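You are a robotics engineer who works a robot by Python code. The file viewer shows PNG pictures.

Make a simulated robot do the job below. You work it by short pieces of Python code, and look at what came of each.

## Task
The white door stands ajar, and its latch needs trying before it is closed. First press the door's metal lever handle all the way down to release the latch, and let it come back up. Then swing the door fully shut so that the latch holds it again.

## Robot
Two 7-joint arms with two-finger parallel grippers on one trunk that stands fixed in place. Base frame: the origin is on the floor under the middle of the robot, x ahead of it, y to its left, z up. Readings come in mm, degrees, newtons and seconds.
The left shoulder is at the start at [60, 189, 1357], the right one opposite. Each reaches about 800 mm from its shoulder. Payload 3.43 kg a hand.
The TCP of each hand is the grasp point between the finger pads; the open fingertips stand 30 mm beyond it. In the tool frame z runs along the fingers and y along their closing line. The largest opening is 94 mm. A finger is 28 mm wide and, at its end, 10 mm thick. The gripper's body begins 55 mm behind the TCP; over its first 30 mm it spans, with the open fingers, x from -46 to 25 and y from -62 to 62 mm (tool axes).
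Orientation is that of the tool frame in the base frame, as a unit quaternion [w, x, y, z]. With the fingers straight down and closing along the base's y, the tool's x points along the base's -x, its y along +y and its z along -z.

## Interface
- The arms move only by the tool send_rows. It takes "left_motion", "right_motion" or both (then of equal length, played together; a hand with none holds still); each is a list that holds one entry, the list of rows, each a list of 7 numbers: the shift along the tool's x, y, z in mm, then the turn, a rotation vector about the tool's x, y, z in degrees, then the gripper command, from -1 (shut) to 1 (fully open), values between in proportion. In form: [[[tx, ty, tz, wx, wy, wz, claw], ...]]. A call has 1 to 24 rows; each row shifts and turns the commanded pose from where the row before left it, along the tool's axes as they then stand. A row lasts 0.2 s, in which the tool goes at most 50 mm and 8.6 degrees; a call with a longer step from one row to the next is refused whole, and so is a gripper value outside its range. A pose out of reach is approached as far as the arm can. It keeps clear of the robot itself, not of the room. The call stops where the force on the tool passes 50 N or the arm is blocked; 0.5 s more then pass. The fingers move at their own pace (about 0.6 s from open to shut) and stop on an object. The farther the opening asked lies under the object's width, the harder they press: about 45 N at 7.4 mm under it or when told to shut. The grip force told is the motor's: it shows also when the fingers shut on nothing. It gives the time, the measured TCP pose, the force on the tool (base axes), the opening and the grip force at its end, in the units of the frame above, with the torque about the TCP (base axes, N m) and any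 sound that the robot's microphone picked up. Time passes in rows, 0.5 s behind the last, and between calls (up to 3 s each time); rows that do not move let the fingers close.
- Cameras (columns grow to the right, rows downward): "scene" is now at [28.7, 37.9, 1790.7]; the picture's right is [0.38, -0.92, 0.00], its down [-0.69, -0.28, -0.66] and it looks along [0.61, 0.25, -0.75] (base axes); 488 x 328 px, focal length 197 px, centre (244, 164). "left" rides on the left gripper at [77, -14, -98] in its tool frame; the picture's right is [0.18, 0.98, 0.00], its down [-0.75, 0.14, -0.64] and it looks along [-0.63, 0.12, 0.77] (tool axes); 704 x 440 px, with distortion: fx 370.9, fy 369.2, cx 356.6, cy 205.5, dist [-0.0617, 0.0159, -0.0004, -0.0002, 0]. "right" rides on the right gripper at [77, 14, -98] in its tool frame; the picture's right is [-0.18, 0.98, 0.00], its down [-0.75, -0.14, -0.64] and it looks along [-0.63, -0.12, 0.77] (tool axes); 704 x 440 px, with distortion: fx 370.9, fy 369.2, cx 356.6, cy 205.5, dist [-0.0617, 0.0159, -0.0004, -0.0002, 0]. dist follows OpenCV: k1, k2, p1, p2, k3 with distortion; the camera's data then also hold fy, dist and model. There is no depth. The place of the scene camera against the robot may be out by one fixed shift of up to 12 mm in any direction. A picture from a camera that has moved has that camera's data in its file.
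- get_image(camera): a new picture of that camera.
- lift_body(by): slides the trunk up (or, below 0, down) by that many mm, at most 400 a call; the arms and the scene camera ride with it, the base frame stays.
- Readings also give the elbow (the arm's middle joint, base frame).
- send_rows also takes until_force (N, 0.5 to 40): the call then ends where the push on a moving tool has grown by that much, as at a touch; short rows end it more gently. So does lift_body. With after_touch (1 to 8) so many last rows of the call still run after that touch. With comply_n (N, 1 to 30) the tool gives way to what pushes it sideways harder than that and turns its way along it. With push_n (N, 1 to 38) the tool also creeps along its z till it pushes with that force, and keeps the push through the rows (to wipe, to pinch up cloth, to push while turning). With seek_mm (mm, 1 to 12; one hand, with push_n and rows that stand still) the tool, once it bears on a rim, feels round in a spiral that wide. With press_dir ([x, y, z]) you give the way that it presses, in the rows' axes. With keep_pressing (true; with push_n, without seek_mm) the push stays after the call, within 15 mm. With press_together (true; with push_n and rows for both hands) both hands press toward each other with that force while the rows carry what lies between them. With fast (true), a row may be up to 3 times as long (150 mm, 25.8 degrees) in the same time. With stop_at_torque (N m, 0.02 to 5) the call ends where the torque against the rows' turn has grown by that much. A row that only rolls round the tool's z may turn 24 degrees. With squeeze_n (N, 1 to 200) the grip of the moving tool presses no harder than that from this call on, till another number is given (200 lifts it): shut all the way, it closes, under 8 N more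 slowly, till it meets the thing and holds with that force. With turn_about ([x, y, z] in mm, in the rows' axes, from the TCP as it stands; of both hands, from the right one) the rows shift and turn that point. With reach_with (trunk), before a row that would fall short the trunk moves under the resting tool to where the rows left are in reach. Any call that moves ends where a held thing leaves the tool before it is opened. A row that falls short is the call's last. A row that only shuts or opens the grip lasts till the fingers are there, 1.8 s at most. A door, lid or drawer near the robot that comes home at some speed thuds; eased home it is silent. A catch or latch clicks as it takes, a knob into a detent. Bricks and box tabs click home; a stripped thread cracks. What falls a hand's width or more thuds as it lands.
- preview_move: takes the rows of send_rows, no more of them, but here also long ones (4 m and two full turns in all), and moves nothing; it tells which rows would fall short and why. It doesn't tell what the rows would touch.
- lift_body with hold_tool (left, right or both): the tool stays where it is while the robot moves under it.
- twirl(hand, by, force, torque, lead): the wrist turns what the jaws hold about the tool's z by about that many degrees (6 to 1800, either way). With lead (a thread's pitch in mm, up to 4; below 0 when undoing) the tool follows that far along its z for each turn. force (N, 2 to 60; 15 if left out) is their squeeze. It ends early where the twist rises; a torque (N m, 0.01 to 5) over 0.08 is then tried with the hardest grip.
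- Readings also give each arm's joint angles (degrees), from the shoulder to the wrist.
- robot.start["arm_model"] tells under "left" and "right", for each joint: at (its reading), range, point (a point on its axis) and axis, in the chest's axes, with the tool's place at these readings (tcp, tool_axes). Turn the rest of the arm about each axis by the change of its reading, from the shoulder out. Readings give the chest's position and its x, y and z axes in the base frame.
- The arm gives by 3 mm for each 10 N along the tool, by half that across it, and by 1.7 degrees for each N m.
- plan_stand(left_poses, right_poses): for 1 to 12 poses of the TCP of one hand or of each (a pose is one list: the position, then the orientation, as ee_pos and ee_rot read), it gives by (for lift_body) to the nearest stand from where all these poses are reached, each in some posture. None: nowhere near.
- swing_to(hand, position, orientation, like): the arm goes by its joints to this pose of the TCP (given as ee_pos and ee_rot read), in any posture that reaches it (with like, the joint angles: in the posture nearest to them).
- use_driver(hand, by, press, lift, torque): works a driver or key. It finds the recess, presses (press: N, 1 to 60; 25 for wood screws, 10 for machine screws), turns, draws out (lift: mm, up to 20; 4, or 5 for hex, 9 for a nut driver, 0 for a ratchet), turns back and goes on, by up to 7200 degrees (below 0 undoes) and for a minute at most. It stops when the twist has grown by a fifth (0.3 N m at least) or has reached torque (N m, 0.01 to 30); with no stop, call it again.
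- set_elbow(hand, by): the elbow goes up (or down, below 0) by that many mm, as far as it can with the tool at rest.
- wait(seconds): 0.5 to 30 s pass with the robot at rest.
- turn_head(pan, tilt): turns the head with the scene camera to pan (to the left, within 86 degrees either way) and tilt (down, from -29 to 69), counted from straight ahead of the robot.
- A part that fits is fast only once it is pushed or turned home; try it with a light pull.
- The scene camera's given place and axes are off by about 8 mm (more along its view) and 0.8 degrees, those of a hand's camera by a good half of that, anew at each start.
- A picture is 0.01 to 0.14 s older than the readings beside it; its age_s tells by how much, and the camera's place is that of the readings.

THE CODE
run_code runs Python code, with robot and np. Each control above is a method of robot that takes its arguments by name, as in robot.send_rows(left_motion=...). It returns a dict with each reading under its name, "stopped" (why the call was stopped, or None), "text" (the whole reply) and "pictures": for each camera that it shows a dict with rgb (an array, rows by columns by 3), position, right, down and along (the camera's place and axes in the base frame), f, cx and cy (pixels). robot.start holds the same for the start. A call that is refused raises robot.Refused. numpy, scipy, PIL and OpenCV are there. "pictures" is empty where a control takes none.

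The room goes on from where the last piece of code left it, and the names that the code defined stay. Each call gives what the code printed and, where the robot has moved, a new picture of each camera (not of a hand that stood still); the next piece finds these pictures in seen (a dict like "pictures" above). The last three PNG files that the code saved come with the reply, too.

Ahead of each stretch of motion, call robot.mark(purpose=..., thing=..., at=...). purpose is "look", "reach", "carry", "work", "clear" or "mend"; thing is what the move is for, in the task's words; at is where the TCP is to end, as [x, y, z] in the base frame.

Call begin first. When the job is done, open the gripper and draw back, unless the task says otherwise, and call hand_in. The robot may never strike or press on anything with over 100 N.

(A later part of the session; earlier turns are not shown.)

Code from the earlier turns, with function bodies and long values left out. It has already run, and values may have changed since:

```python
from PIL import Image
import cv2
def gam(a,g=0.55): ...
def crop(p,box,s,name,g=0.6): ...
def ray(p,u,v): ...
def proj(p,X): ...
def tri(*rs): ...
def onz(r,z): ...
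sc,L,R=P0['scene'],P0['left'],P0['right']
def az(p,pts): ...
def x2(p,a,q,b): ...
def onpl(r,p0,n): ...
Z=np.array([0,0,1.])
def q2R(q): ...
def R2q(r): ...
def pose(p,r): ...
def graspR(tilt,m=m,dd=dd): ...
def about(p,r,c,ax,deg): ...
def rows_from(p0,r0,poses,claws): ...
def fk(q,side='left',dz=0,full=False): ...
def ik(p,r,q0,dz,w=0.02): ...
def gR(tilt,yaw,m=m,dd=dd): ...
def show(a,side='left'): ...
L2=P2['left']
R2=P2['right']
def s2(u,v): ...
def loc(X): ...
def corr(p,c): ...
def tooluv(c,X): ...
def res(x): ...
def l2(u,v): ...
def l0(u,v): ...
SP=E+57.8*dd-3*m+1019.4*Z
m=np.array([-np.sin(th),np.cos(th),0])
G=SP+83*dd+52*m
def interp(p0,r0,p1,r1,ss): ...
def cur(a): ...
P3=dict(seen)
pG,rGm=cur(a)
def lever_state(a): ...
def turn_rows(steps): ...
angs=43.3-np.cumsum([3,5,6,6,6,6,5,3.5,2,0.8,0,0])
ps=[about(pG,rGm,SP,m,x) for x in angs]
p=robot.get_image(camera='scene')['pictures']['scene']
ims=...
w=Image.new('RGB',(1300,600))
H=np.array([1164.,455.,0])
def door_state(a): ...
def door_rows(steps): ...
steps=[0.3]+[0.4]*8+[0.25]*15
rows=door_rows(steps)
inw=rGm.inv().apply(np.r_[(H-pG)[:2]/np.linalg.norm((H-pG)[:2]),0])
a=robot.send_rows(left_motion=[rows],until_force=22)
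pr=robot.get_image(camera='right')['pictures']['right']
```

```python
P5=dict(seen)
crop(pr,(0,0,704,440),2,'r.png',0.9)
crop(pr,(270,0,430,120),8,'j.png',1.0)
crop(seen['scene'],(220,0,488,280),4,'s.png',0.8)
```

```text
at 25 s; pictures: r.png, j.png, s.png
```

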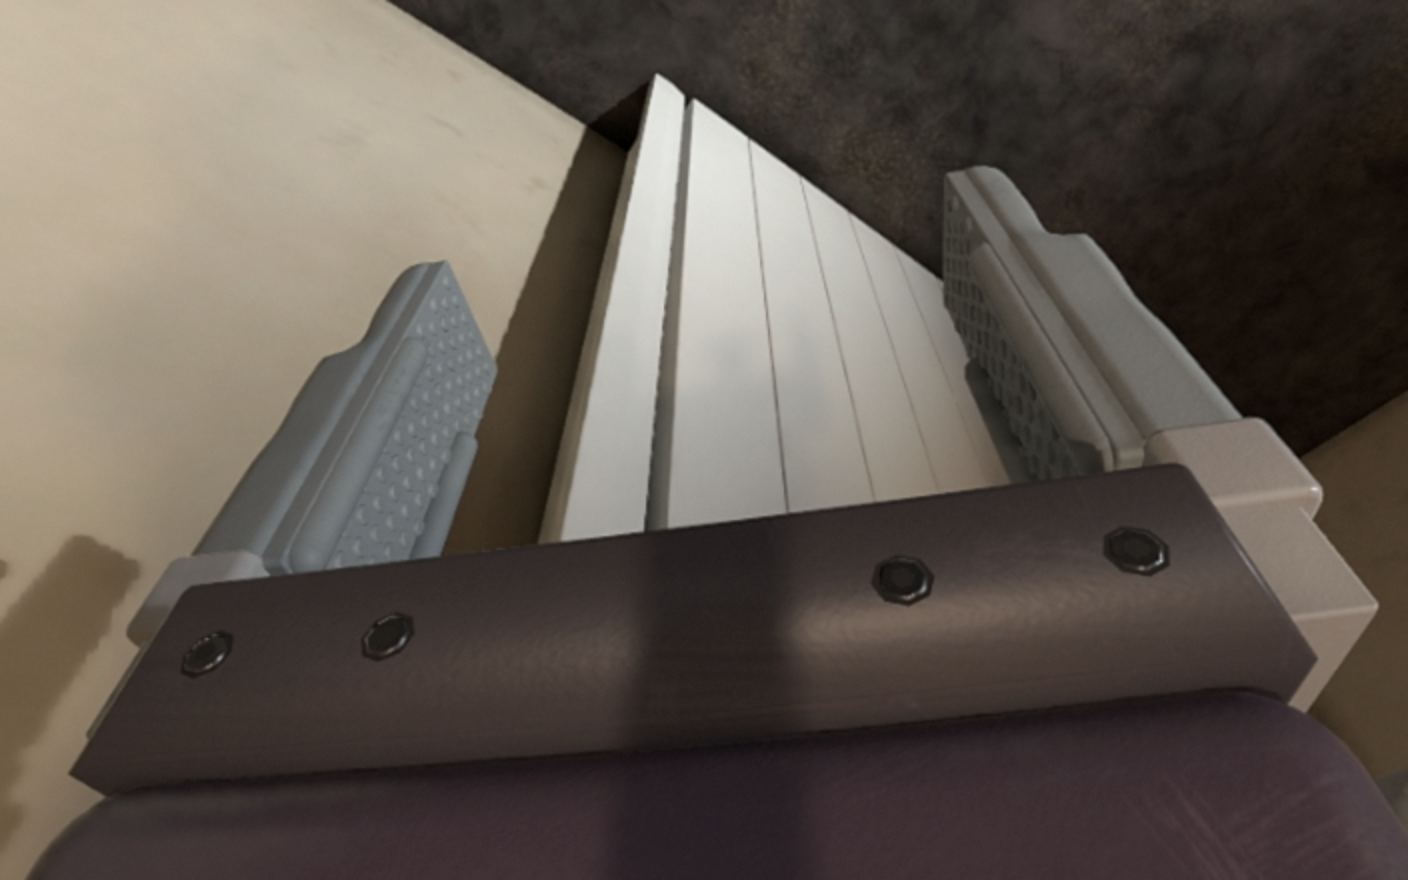

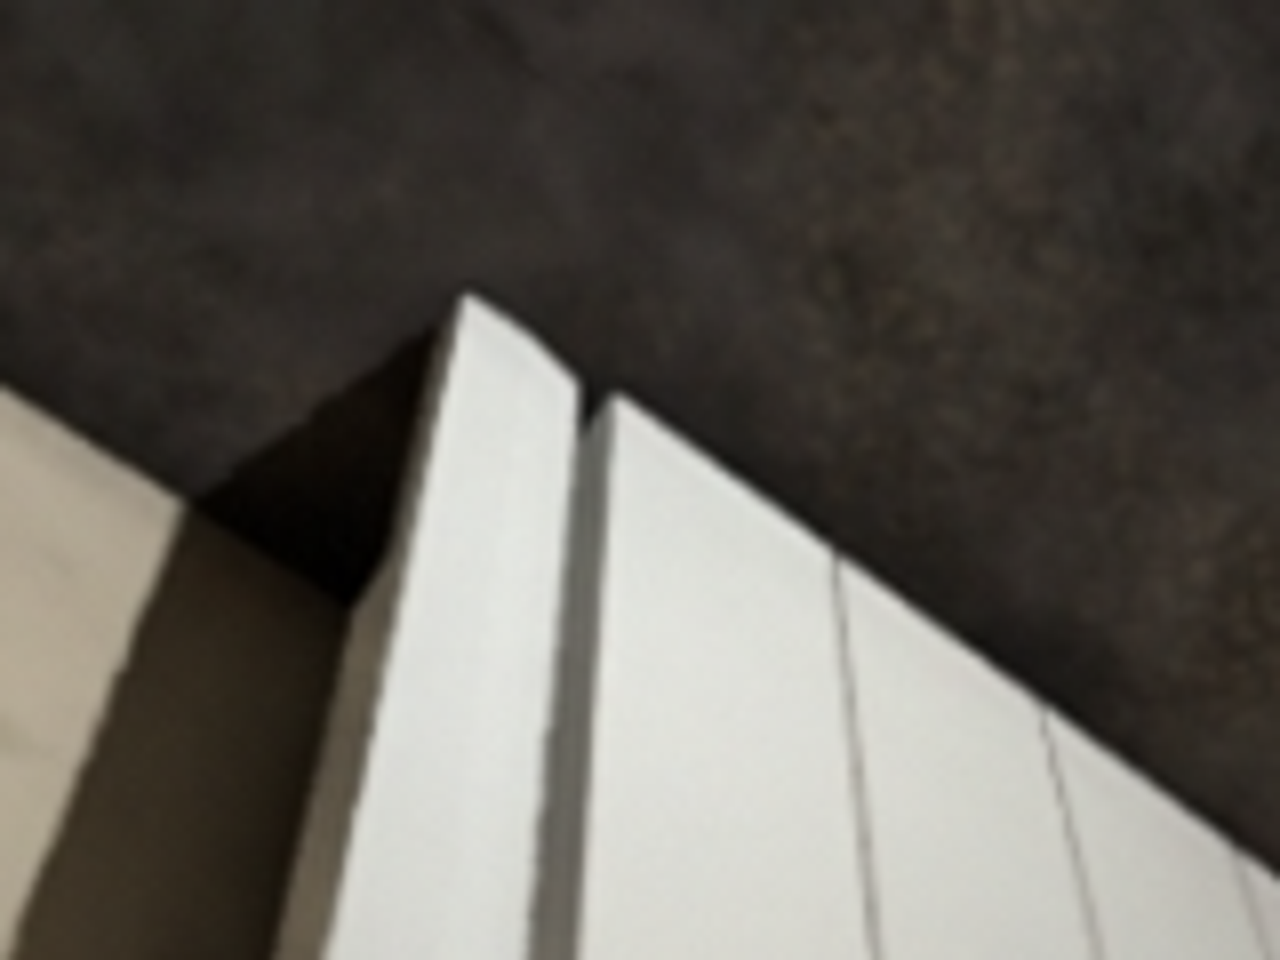

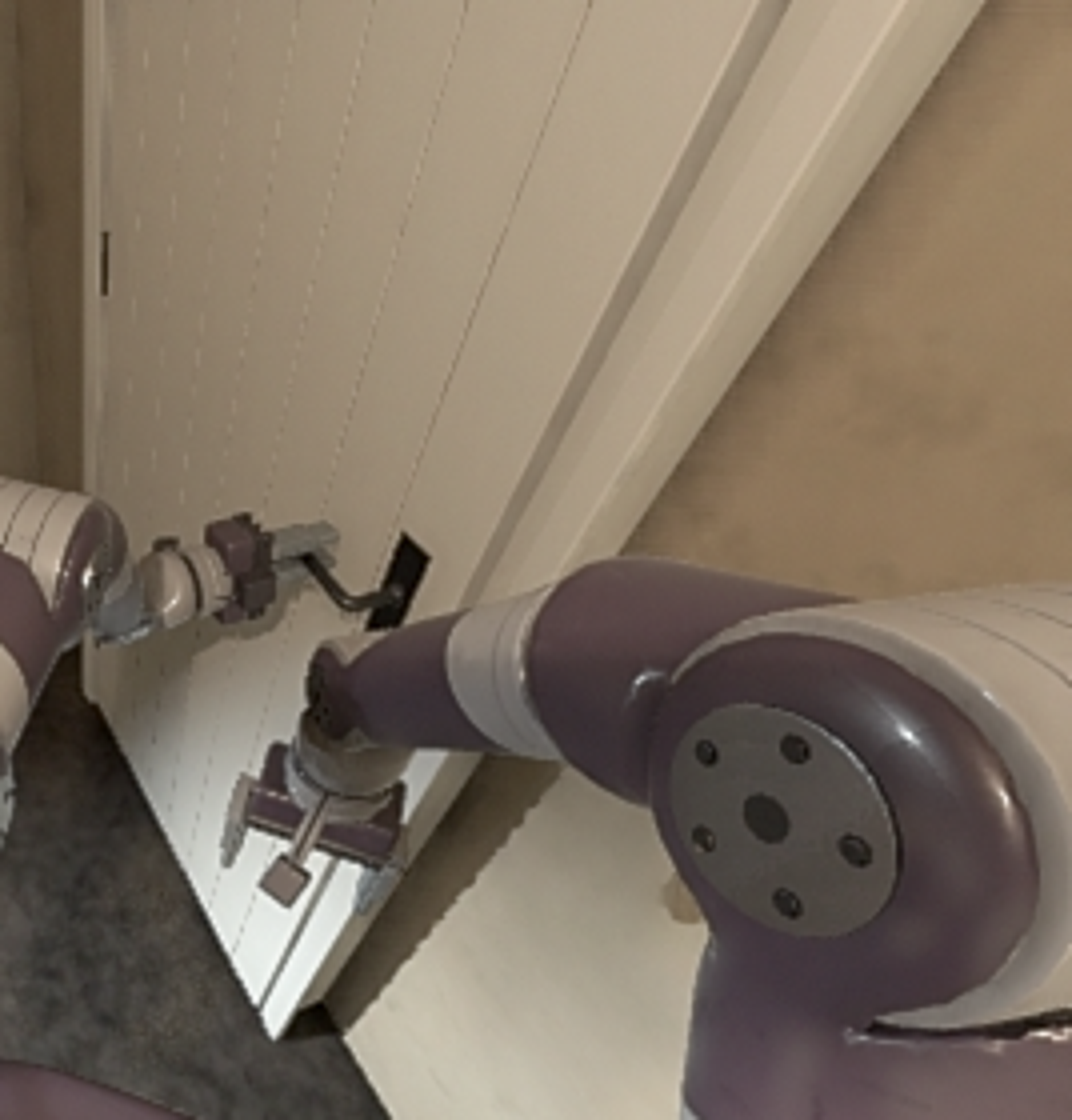

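```python
g=cv2.cvtColor(pr['rgb'],cv2.COLOR_RGB2GRAY).astype(float)
def edge(us,v0,v1,z):
    pts=[]
    for u,vg in zip(us,np.linspace(v0,v1,len(us))):
        lo=max(0,int(vg)-6); col=g[lo:int(vg)+7,u]; d=np.clip(np.diff(col),0,None)**2
        pts.append(onz(ray(pr,u,lo+0.5+(d*np.arange(len(d))).sum()/d.sum()),z))
    pts=np.array(pts); k=np.polyfit(pts[:,0],pts[:,1],1); return np.degrees(np.arctan(k[0])),pts[0],pts[-1]
print('wall',edge(np.arange(208,288),9,59,0))
print('door',edge(np.arange(350,468),52,136,8))
n=np.array([-np.sin(np.radians(45.5)),np.cos(np.radians(45.5)),0]); t_=np.array([n[1],-n[0],0])
for nm,(u,v),z in [('jamb out',(467,292),0),('jamb mid',(528,335),0),('jamb in',(581,388),0),('door corner',(617,392),8),('door edge back',(585,437),8)]:
    X=onz(ray(pr,270+u/8-.5,v/8-.5),z); print(nm,X,(X@n).round(1),(X@t_).round(1))
```

```text
wall (np.float64(44.949962867721744), array([ 411.4, -432.4,    0. ]), array([ 580.4, -263.3,    0. ]))
door (np.float64(43.45358408150269), array([590.7, -80.7,   8. ]), array([931.7, 242.2,   8. ]))
jamb out [ 541.3 -133.4    0. ] -479.6 284.3
jamb mid [ 559.4 -115.8    0. ] -480.2 309.5
jamb in [ 580.6 -101.4    0. ] -485.2 334.6
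door corner [582.  -88.6   8. ] -477.2 344.7
door edge back [ 595.2 -102.8    8. ] -496.6 343.9
at 25 s; pictures: none, as the robot has not moved
```

```python
crop(R,(535,42,585,87),20,'b1.png',0.7)
crop(L,(0,0,200,140),7,'b2.png',0.6)
crop(L2,(0,150,260,440),4,'b3.png',0.6)
```

```text
at 25 s; pictures: b1.png, b2.png, b3.png
```

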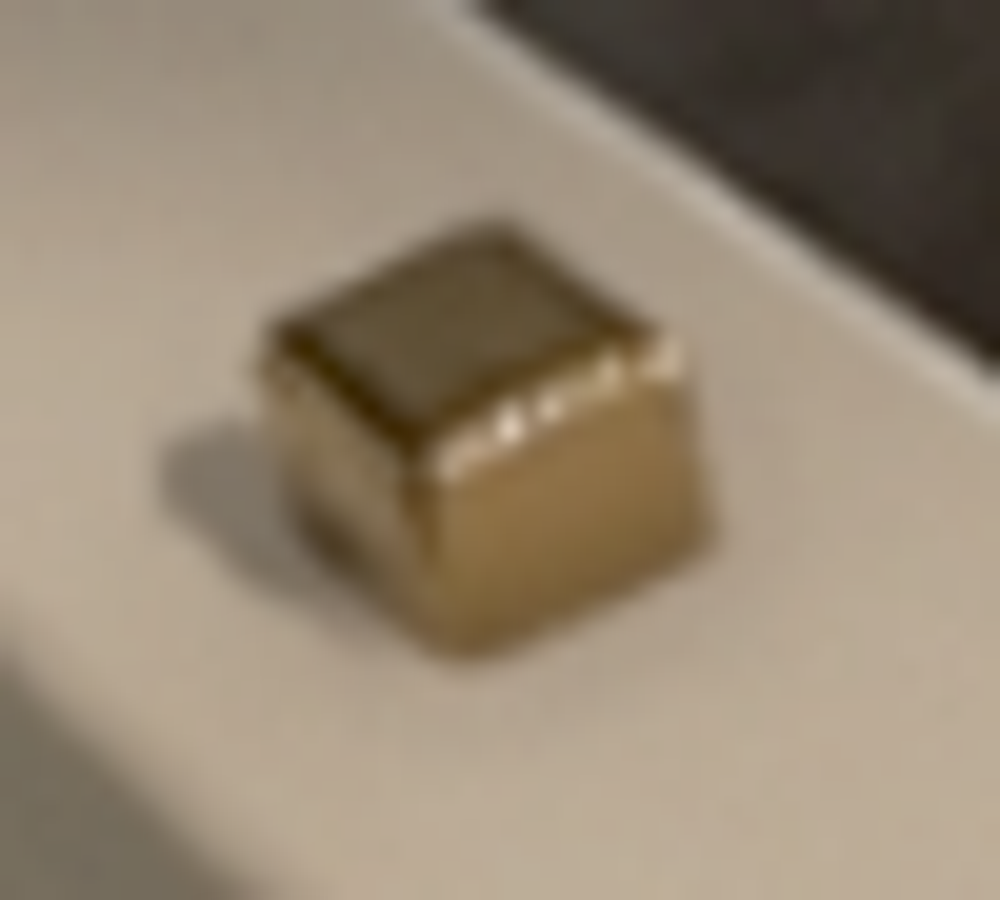

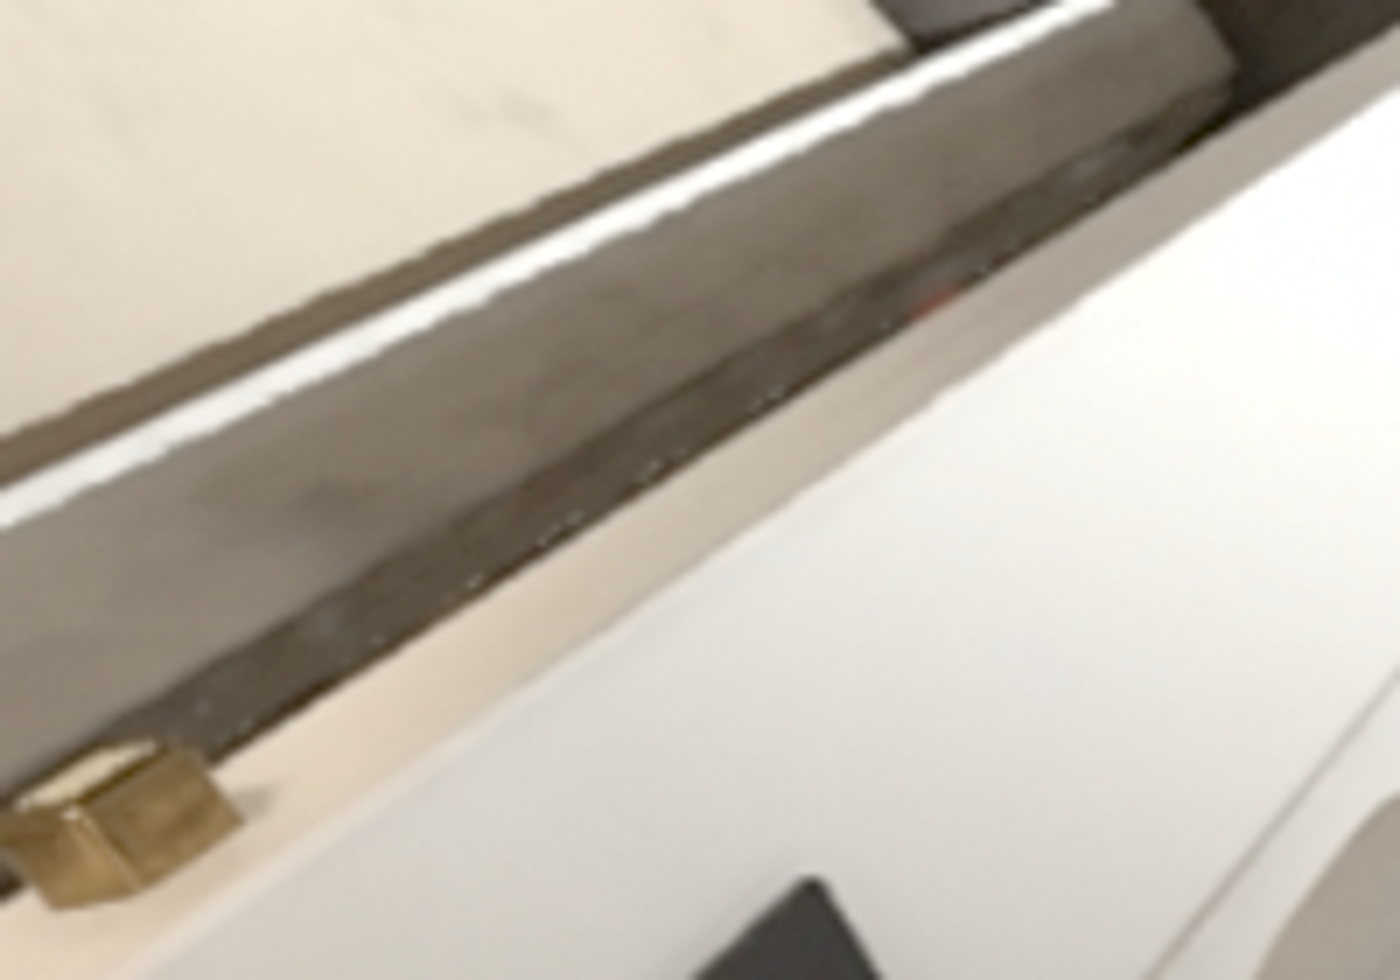

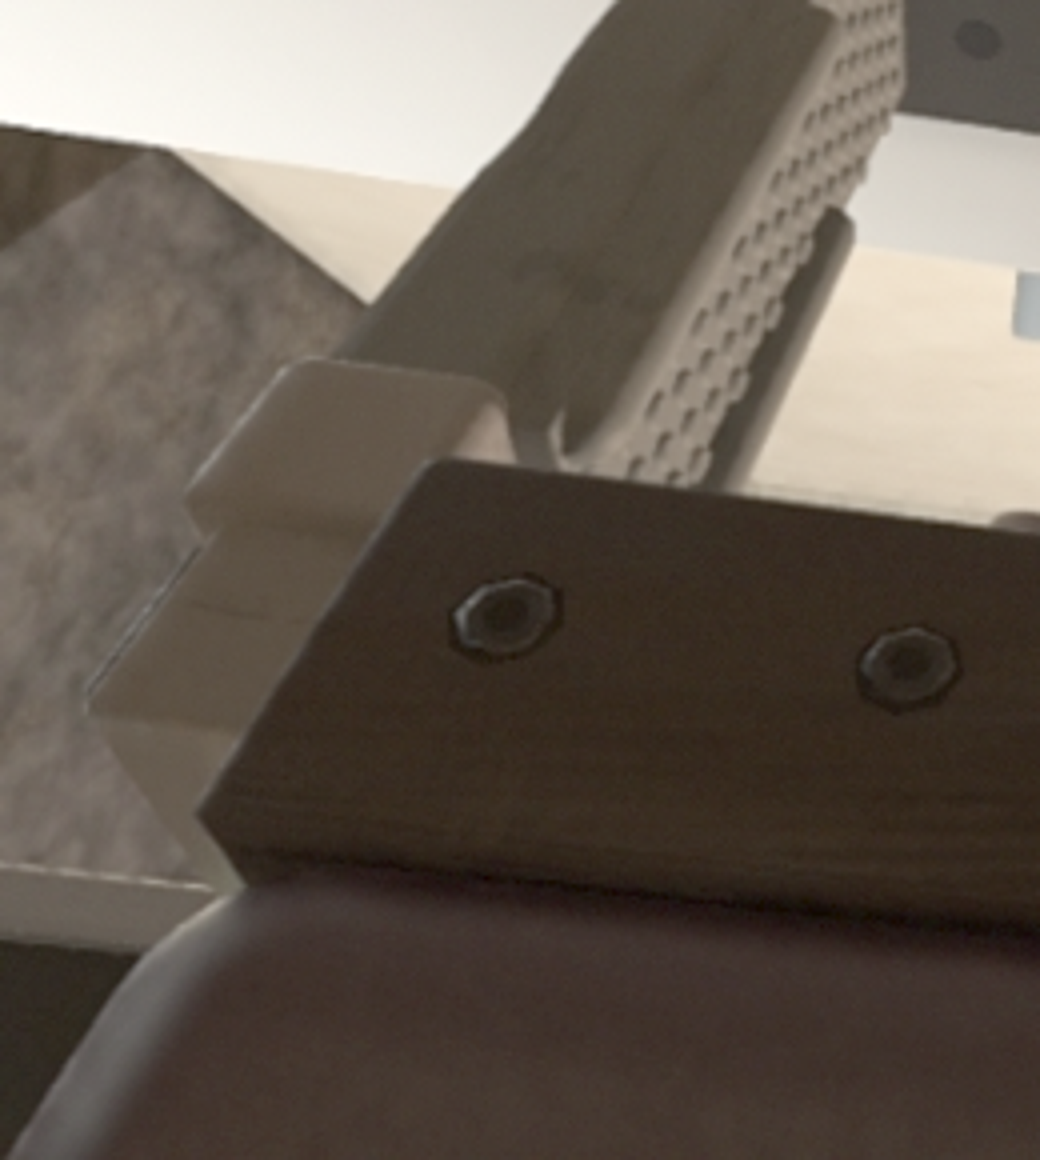

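```python
def dl(door,lever,back=0.):
    p,r=about(pG,rGm,SP,m,lever); p=p+back*m
    return about(p,r,H,Z,door)
ps=[dl(0,x,b) for x,b in zip([1,4,9,15,21,27,32,36,38,39],[2,3,3,3,3,3,3,3,3,3])]
rows1=rows_from(*dl(0,0),ps,-1)
ps2=[dl(x,39,3) for x in np.cumsum([0.25]*5+[0.15]*19)]
rows2=rows_from(*ps[-1],ps2,-1)
print(robot.preview_move(left_motion=[rows_from(*dl(0,0),[ps[-1],ps2[-1]],-1)])['text'])
robot.mark(purpose='work',thing='lever handle',at=dl(23.3,39)[0].round(0).tolist())
a=robot.send_rows(left_motion=[rows1]); show(a); door_state(a)
if not a['stopped'] and np.linalg.norm(a['left_force'])<20:
    robot.mark(purpose='work',thing='white door',at=dl(25.3,39)[0].round(0).tolist())
    aL_=a
    a=robot.send_rows(left_motion=[rows2],until_force=15); show(a); door_state(a)
pr=robot.get_image(camera='right')['pictures']['right']
crop(pr,(270,0,430,120),8,'j.png',1.0)
g=cv2.cvtColor(pr['rgb'],cv2.COLOR_RGB2GRAY).astype(float)
print('wall',edge(np.arange(208,288),9,59,0)); print('door',edge(np.arange(350,468),56,138,8))
```

```text
every row is in reach
t 27.4 stopped None
   ee_pos [649.9, 42.2, 968.4]
   ee_rot [0.705, 0.497, 0.505, -0.017]
   force [2.3, 4.0, 0.5]
   wrist_torque [0.2, 0.0, 0.17]
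   gripper_width 20.3
   grip_force 44.7
   joint angles [0.0, 51.9, 26.0, 74.3, -49.7, -70.9, -22.4]
  >> left joints allow a turn about the tool's z of: [150.0, -190.0]
door 23.69 dR 14.2  F radial -4.3 tangential -1.7 z 0.5
t 30.3 stopped stopped in row 12 (left hand): the force on the tool changed by as much as was asked; the commanded pose now lies on the row's line, as far along as the tool got
   ee_pos [659.7, 29.8, 967.2]
   ee_rot [0.706, 0.487, 0.514, -0.007]
   force [-1.9, 5.9, -0.1]
   wrist_torque [0.06, -0.14, -0.04]
   gripper_width 20.2
   grip_force 44.8
   joint angles [-2.2, 53.1, 25.4, 72.4, -45.8, -68.7, -22.6]
  >> left joints allow a turn about the tool's z of: [150.0, -190.0]
  >> heard: click
  >> stopped in row 12 (left hand): the force on the tool changed by as much as was asked; the commanded pose now lies on the row's line, as far along as the tool got
door 25.07 dR 14.6  F radial -2.4 tangential -5.7 z -0.1
wall (np.float64(44.93779445024588), array([ 413.3, -433.7,    0. ]), array([ 581.9, -264.9,    0. ]))
door (np.float64(44.857806156696334), array([615., -87.,   8.]), array([943.8, 239.7,   8. ]))
at 30 s; pictures: scene, left, j.png
```

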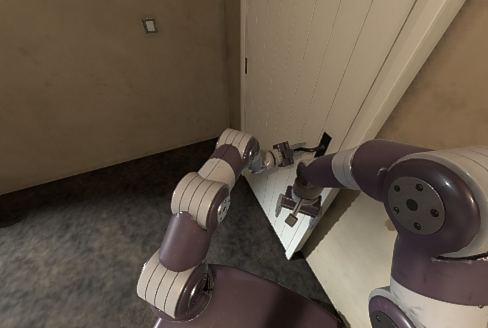

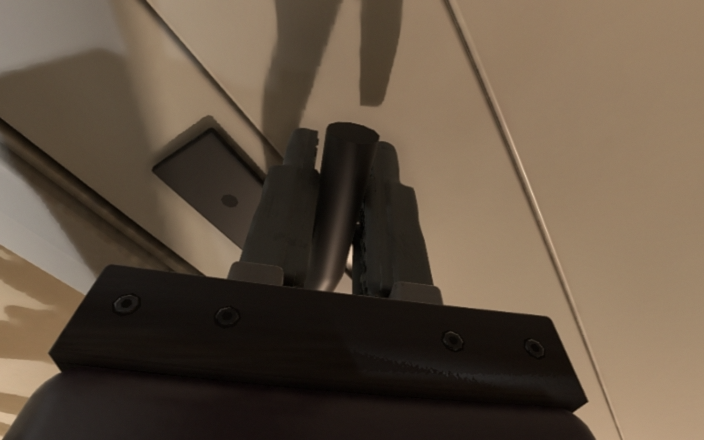

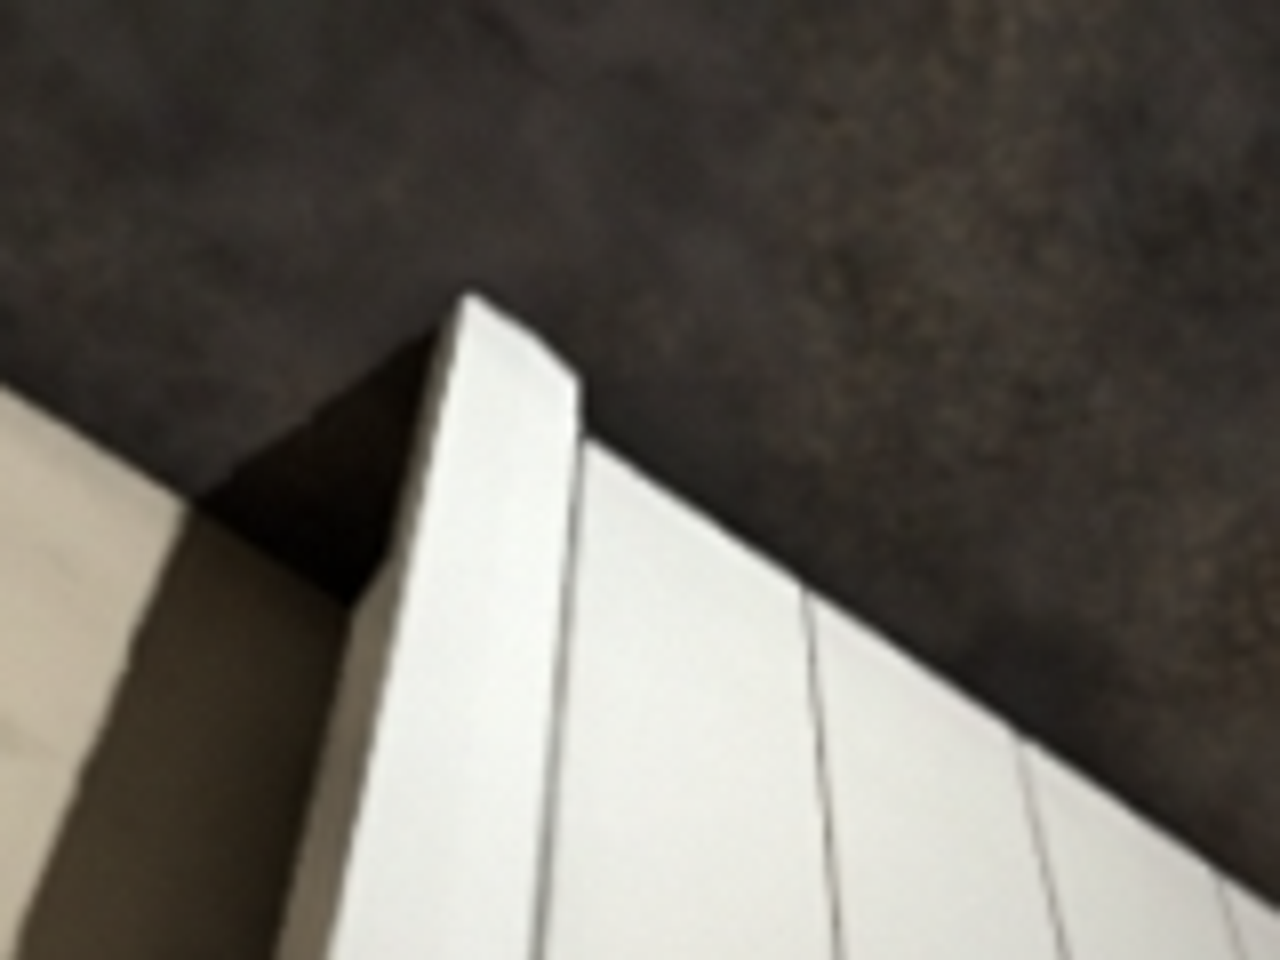

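```python
ps=[dl(0,x) for x in [37,33,28,23,18,13.5,9.5,6.5,4,2.2,1,0,0,0]]
rows=rows_from(*dl(0,39),ps,-1)
robot.mark(purpose='work',thing='lever handle',at=dl(25,0)[0].round(0).tolist())
a=robot.send_rows(left_motion=[rows]); show(a); door_state(a); aS=a
```

```text
t 33.3 stopped None
   ee_pos [672.9, 43.1, 1020.5]
   ee_rot [0.668, 0.628, 0.325, 0.23]
   force [0.9, 4.6, -0.1]
   wrist_torque [-0.03, -0.16, -0.04]
   gripper_width 20.2
   grip_force 45.3
   joint angles [-0.7, 45.9, 26.8, 71.6, -49.0, -64.7, -55.6]
  >> left joints allow a turn about the tool's z of: [120.0, -230.0]
  >> heard: thud
door 24.92 dR -4.1  F radial -3.6 tangential -2.9 z -0.1
at 33 s; pictures: scene, left
```

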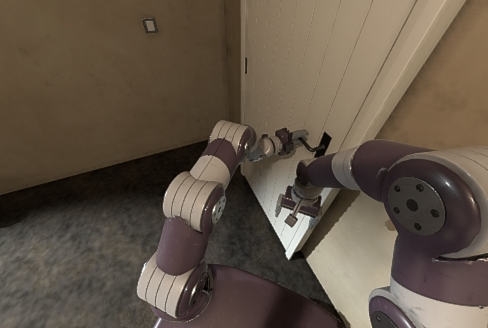

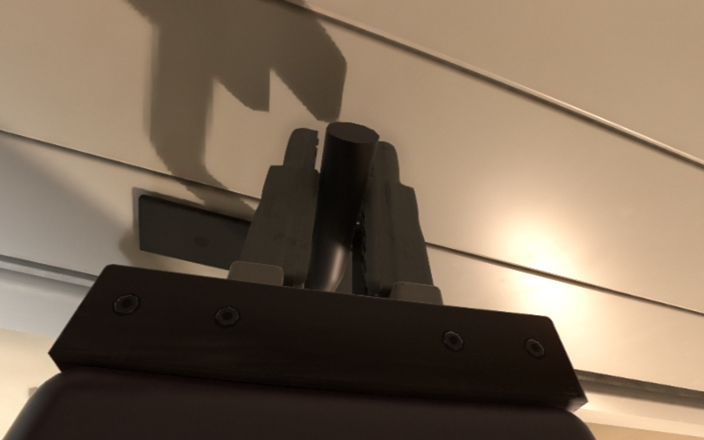

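```python
p,r=cur(a)
robot.mark(purpose='work',thing='white door',at=(p-3*r.apply(Z)).round(0).tolist())
a=robot.send_rows(left_motion=[[[0,0,-1.5,0,0,0,-1]]*4+[[0,0,0,0,0,0,-1]]*2]); show(a); door_state(a)
print('moved',r.inv().apply(cur(a)[0]-p))
```

```text
t 34.6 stopped None
   ee_pos [671.2, 45.0, 1020.5]
   ee_rot [0.667, 0.629, 0.325, 0.23]
   force [9.1, 1.3, -0.2]
   wrist_torque [0.01, -0.11, -0.07]
   gripper_width 20.2
   grip_force 44.5
   joint angles [-0.4, 45.2, 27.1, 72.2, -49.2, -65.0, -55.8]
  >> left joints allow a turn about the tool's z of: [120.0, -230.0]
door 24.69 dR -4.0  F radial -7.8 tangential 4.8 z -0.2
moved [ 0.20004434  0.02713302 -2.54150468]
at 35 s; pictures: scene
```

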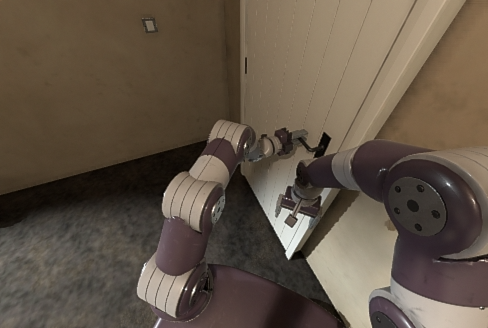

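```python
a=robot.send_rows(left_motion=[[[0.3,0,-1.5,0,0,0,-1]]*2+[[0,0,0,0,0,0,-1]]*2]); show(a); door_state(a)
print('moved',r.inv().apply(cur(a)[0]-p))
```

```text
t 35.5 stopped None
   ee_pos [671.1, 45.0, 1020.5]
   ee_rot [0.667, 0.629, 0.325, 0.23]
   force [12.5, -2.6, 0.2]
   wrist_torque [0.03, -0.06, -0.15]
   gripper_width 20.2
   grip_force 44.9
   joint angles [-0.3, 45.1, 27.2, 72.4, -49.3, -65.1, -55.8]
  >> left joints allow a turn about the tool's z of: [120.0, -230.0]
door 24.69 dR -3.9  F radial -7.9 tangential 10.0 z 0.2
moved [ 0.13177685  0.01703227 -2.61387543]
at 36 s; pictures: scene
```

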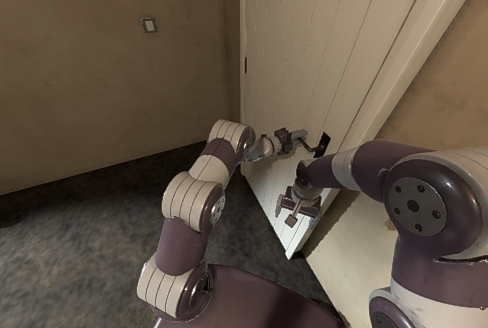

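```python
seat=[[0.2,0,z,0,0,0,-1] for z in (3,3,2,1.5)]
rel=[[0,0,0,0,0,0,0.3]]+[[0,0,-z,0,0,0,c] for z,c in zip((10,22,32,36,30,15),(0.6,1,1,1,1,1))]
pv=robot.preview_move(left_motion=[seat+rel])['text']; print(pv)
if pv.startswith('every'):
    robot.mark(purpose='work',thing='white door',at=p.round(0).tolist())
    a=robot.send_rows(left_motion=[seat]); show(a); door_state(a)
    robot.mark(purpose='clear',thing='lever handle',at=(p-145*r.apply(Z)).round(0).tolist())
    a=robot.send_rows(left_motion=[rel]); show(a)
pr=robot.get_image(camera='right')['pictures']['right']
crop(pr,(270,0,430,120),8,'j.png',1.0)
g=cv2.cvtColor(pr['rgb'],cv2.COLOR_RGB2GRAY).astype(float)
print('wall',edge(np.arange(208,288),9,59,0)); print('door',edge(np.arange(350,468),56,138,8))
```

```text
every row is in reach
t 36.4 stopped None
   ee_pos [673.0, 42.7, 1020.2]
   ee_rot [0.667, 0.629, 0.326, 0.23]
   force [-0.7, 3.1, 0.3]
   wrist_torque [0.13, -0.01, 0.0]
   gripper_width 20.2
   grip_force 44.5
   joint angles [-0.7, 45.9, 26.7, 71.5, -49.1, -64.3, -55.4]
  >> left joints allow a turn about the tool's z of: [120.0, -230.0]
door 24.95 dR -3.9  F radial -1.5 tangential -2.8 z 0.3
t 38.4 stopped None
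   ee_pos [569.3, 142.5, 1022.4]
   ee_rot [0.666, 0.631, 0.327, 0.228]
   force [-1.0, 0.3, -0.3]
   wrist_torque [-0.01, -0.01, -0.06]
   gripper_width 93.7
   grip_force 0.0
   joint angles [14.6, 30.1, 37.2, 91.1, -60.2, -78.4, -62.9]
  >> left joints allow a turn about the tool's z of: [110.0, -240.0]
wall (np.float64(45.063169279021785), array([ 413.8, -431.1,    0. ]), array([ 582.5, -261.9,    0. ]))
door (np.float64(45.024758197439134), array([614.5, -83.9,   8. ]), array([942.2, 244.4,   8. ]))
at 38 s; pictures: scene, left, j.png
```

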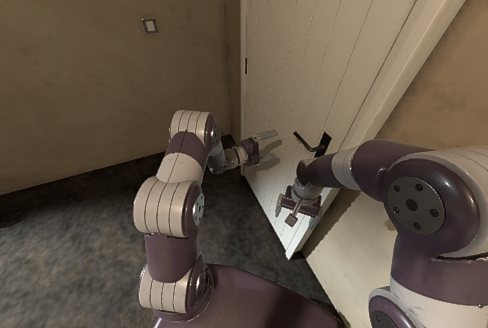

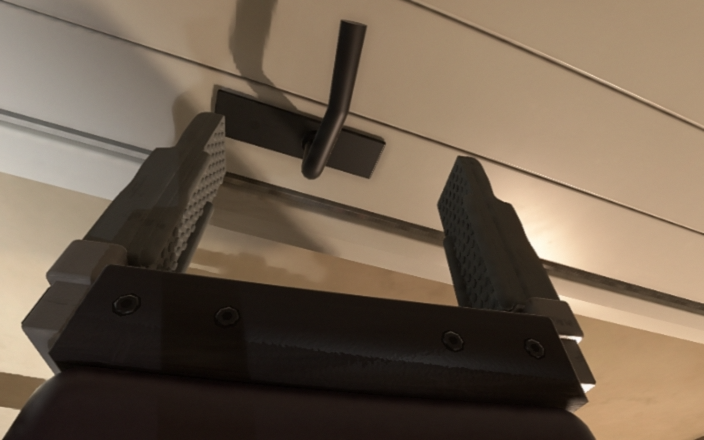

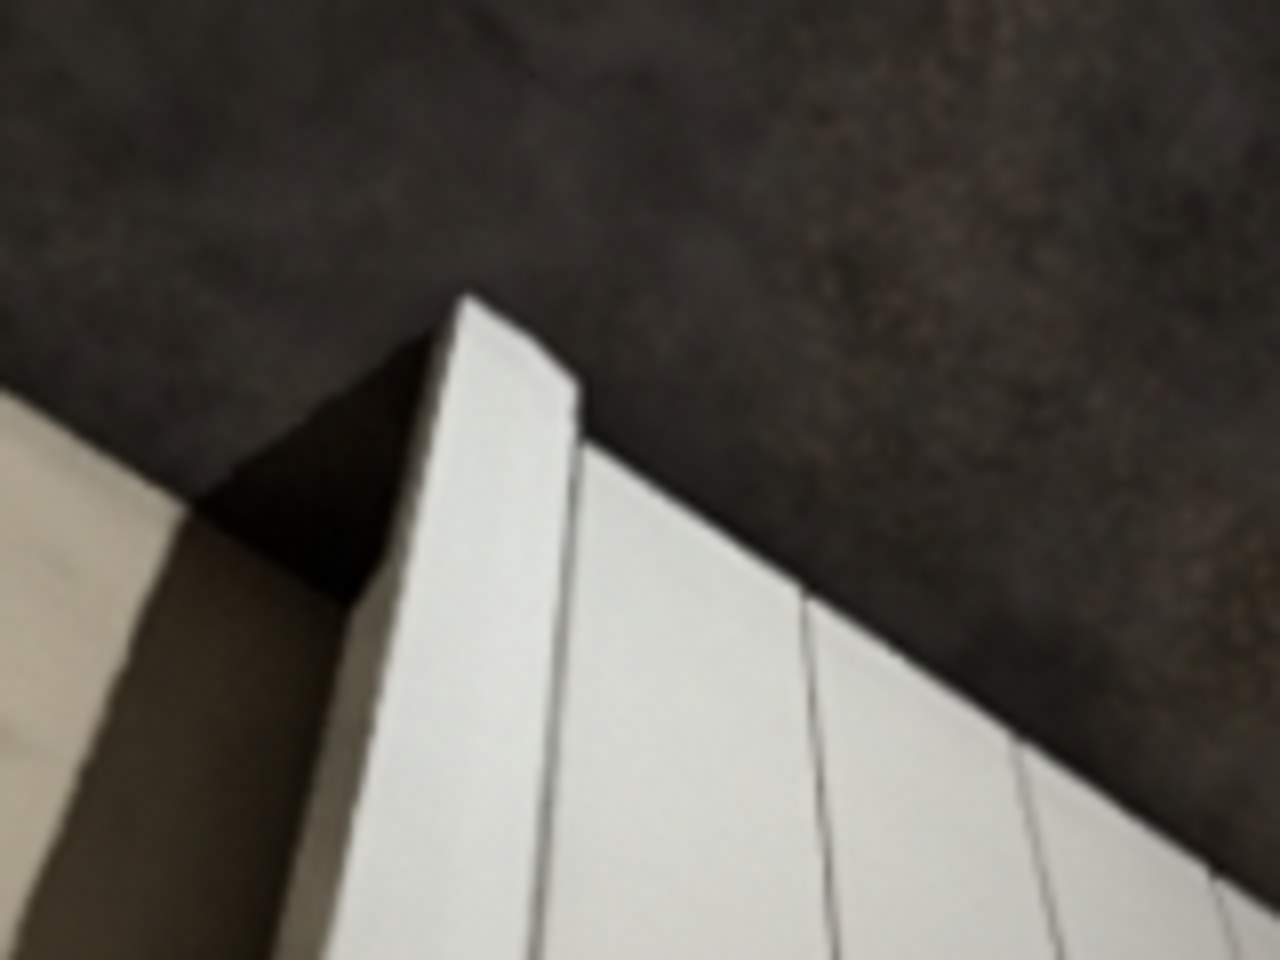

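Request:
hand_in()

```text
Handed in.
```

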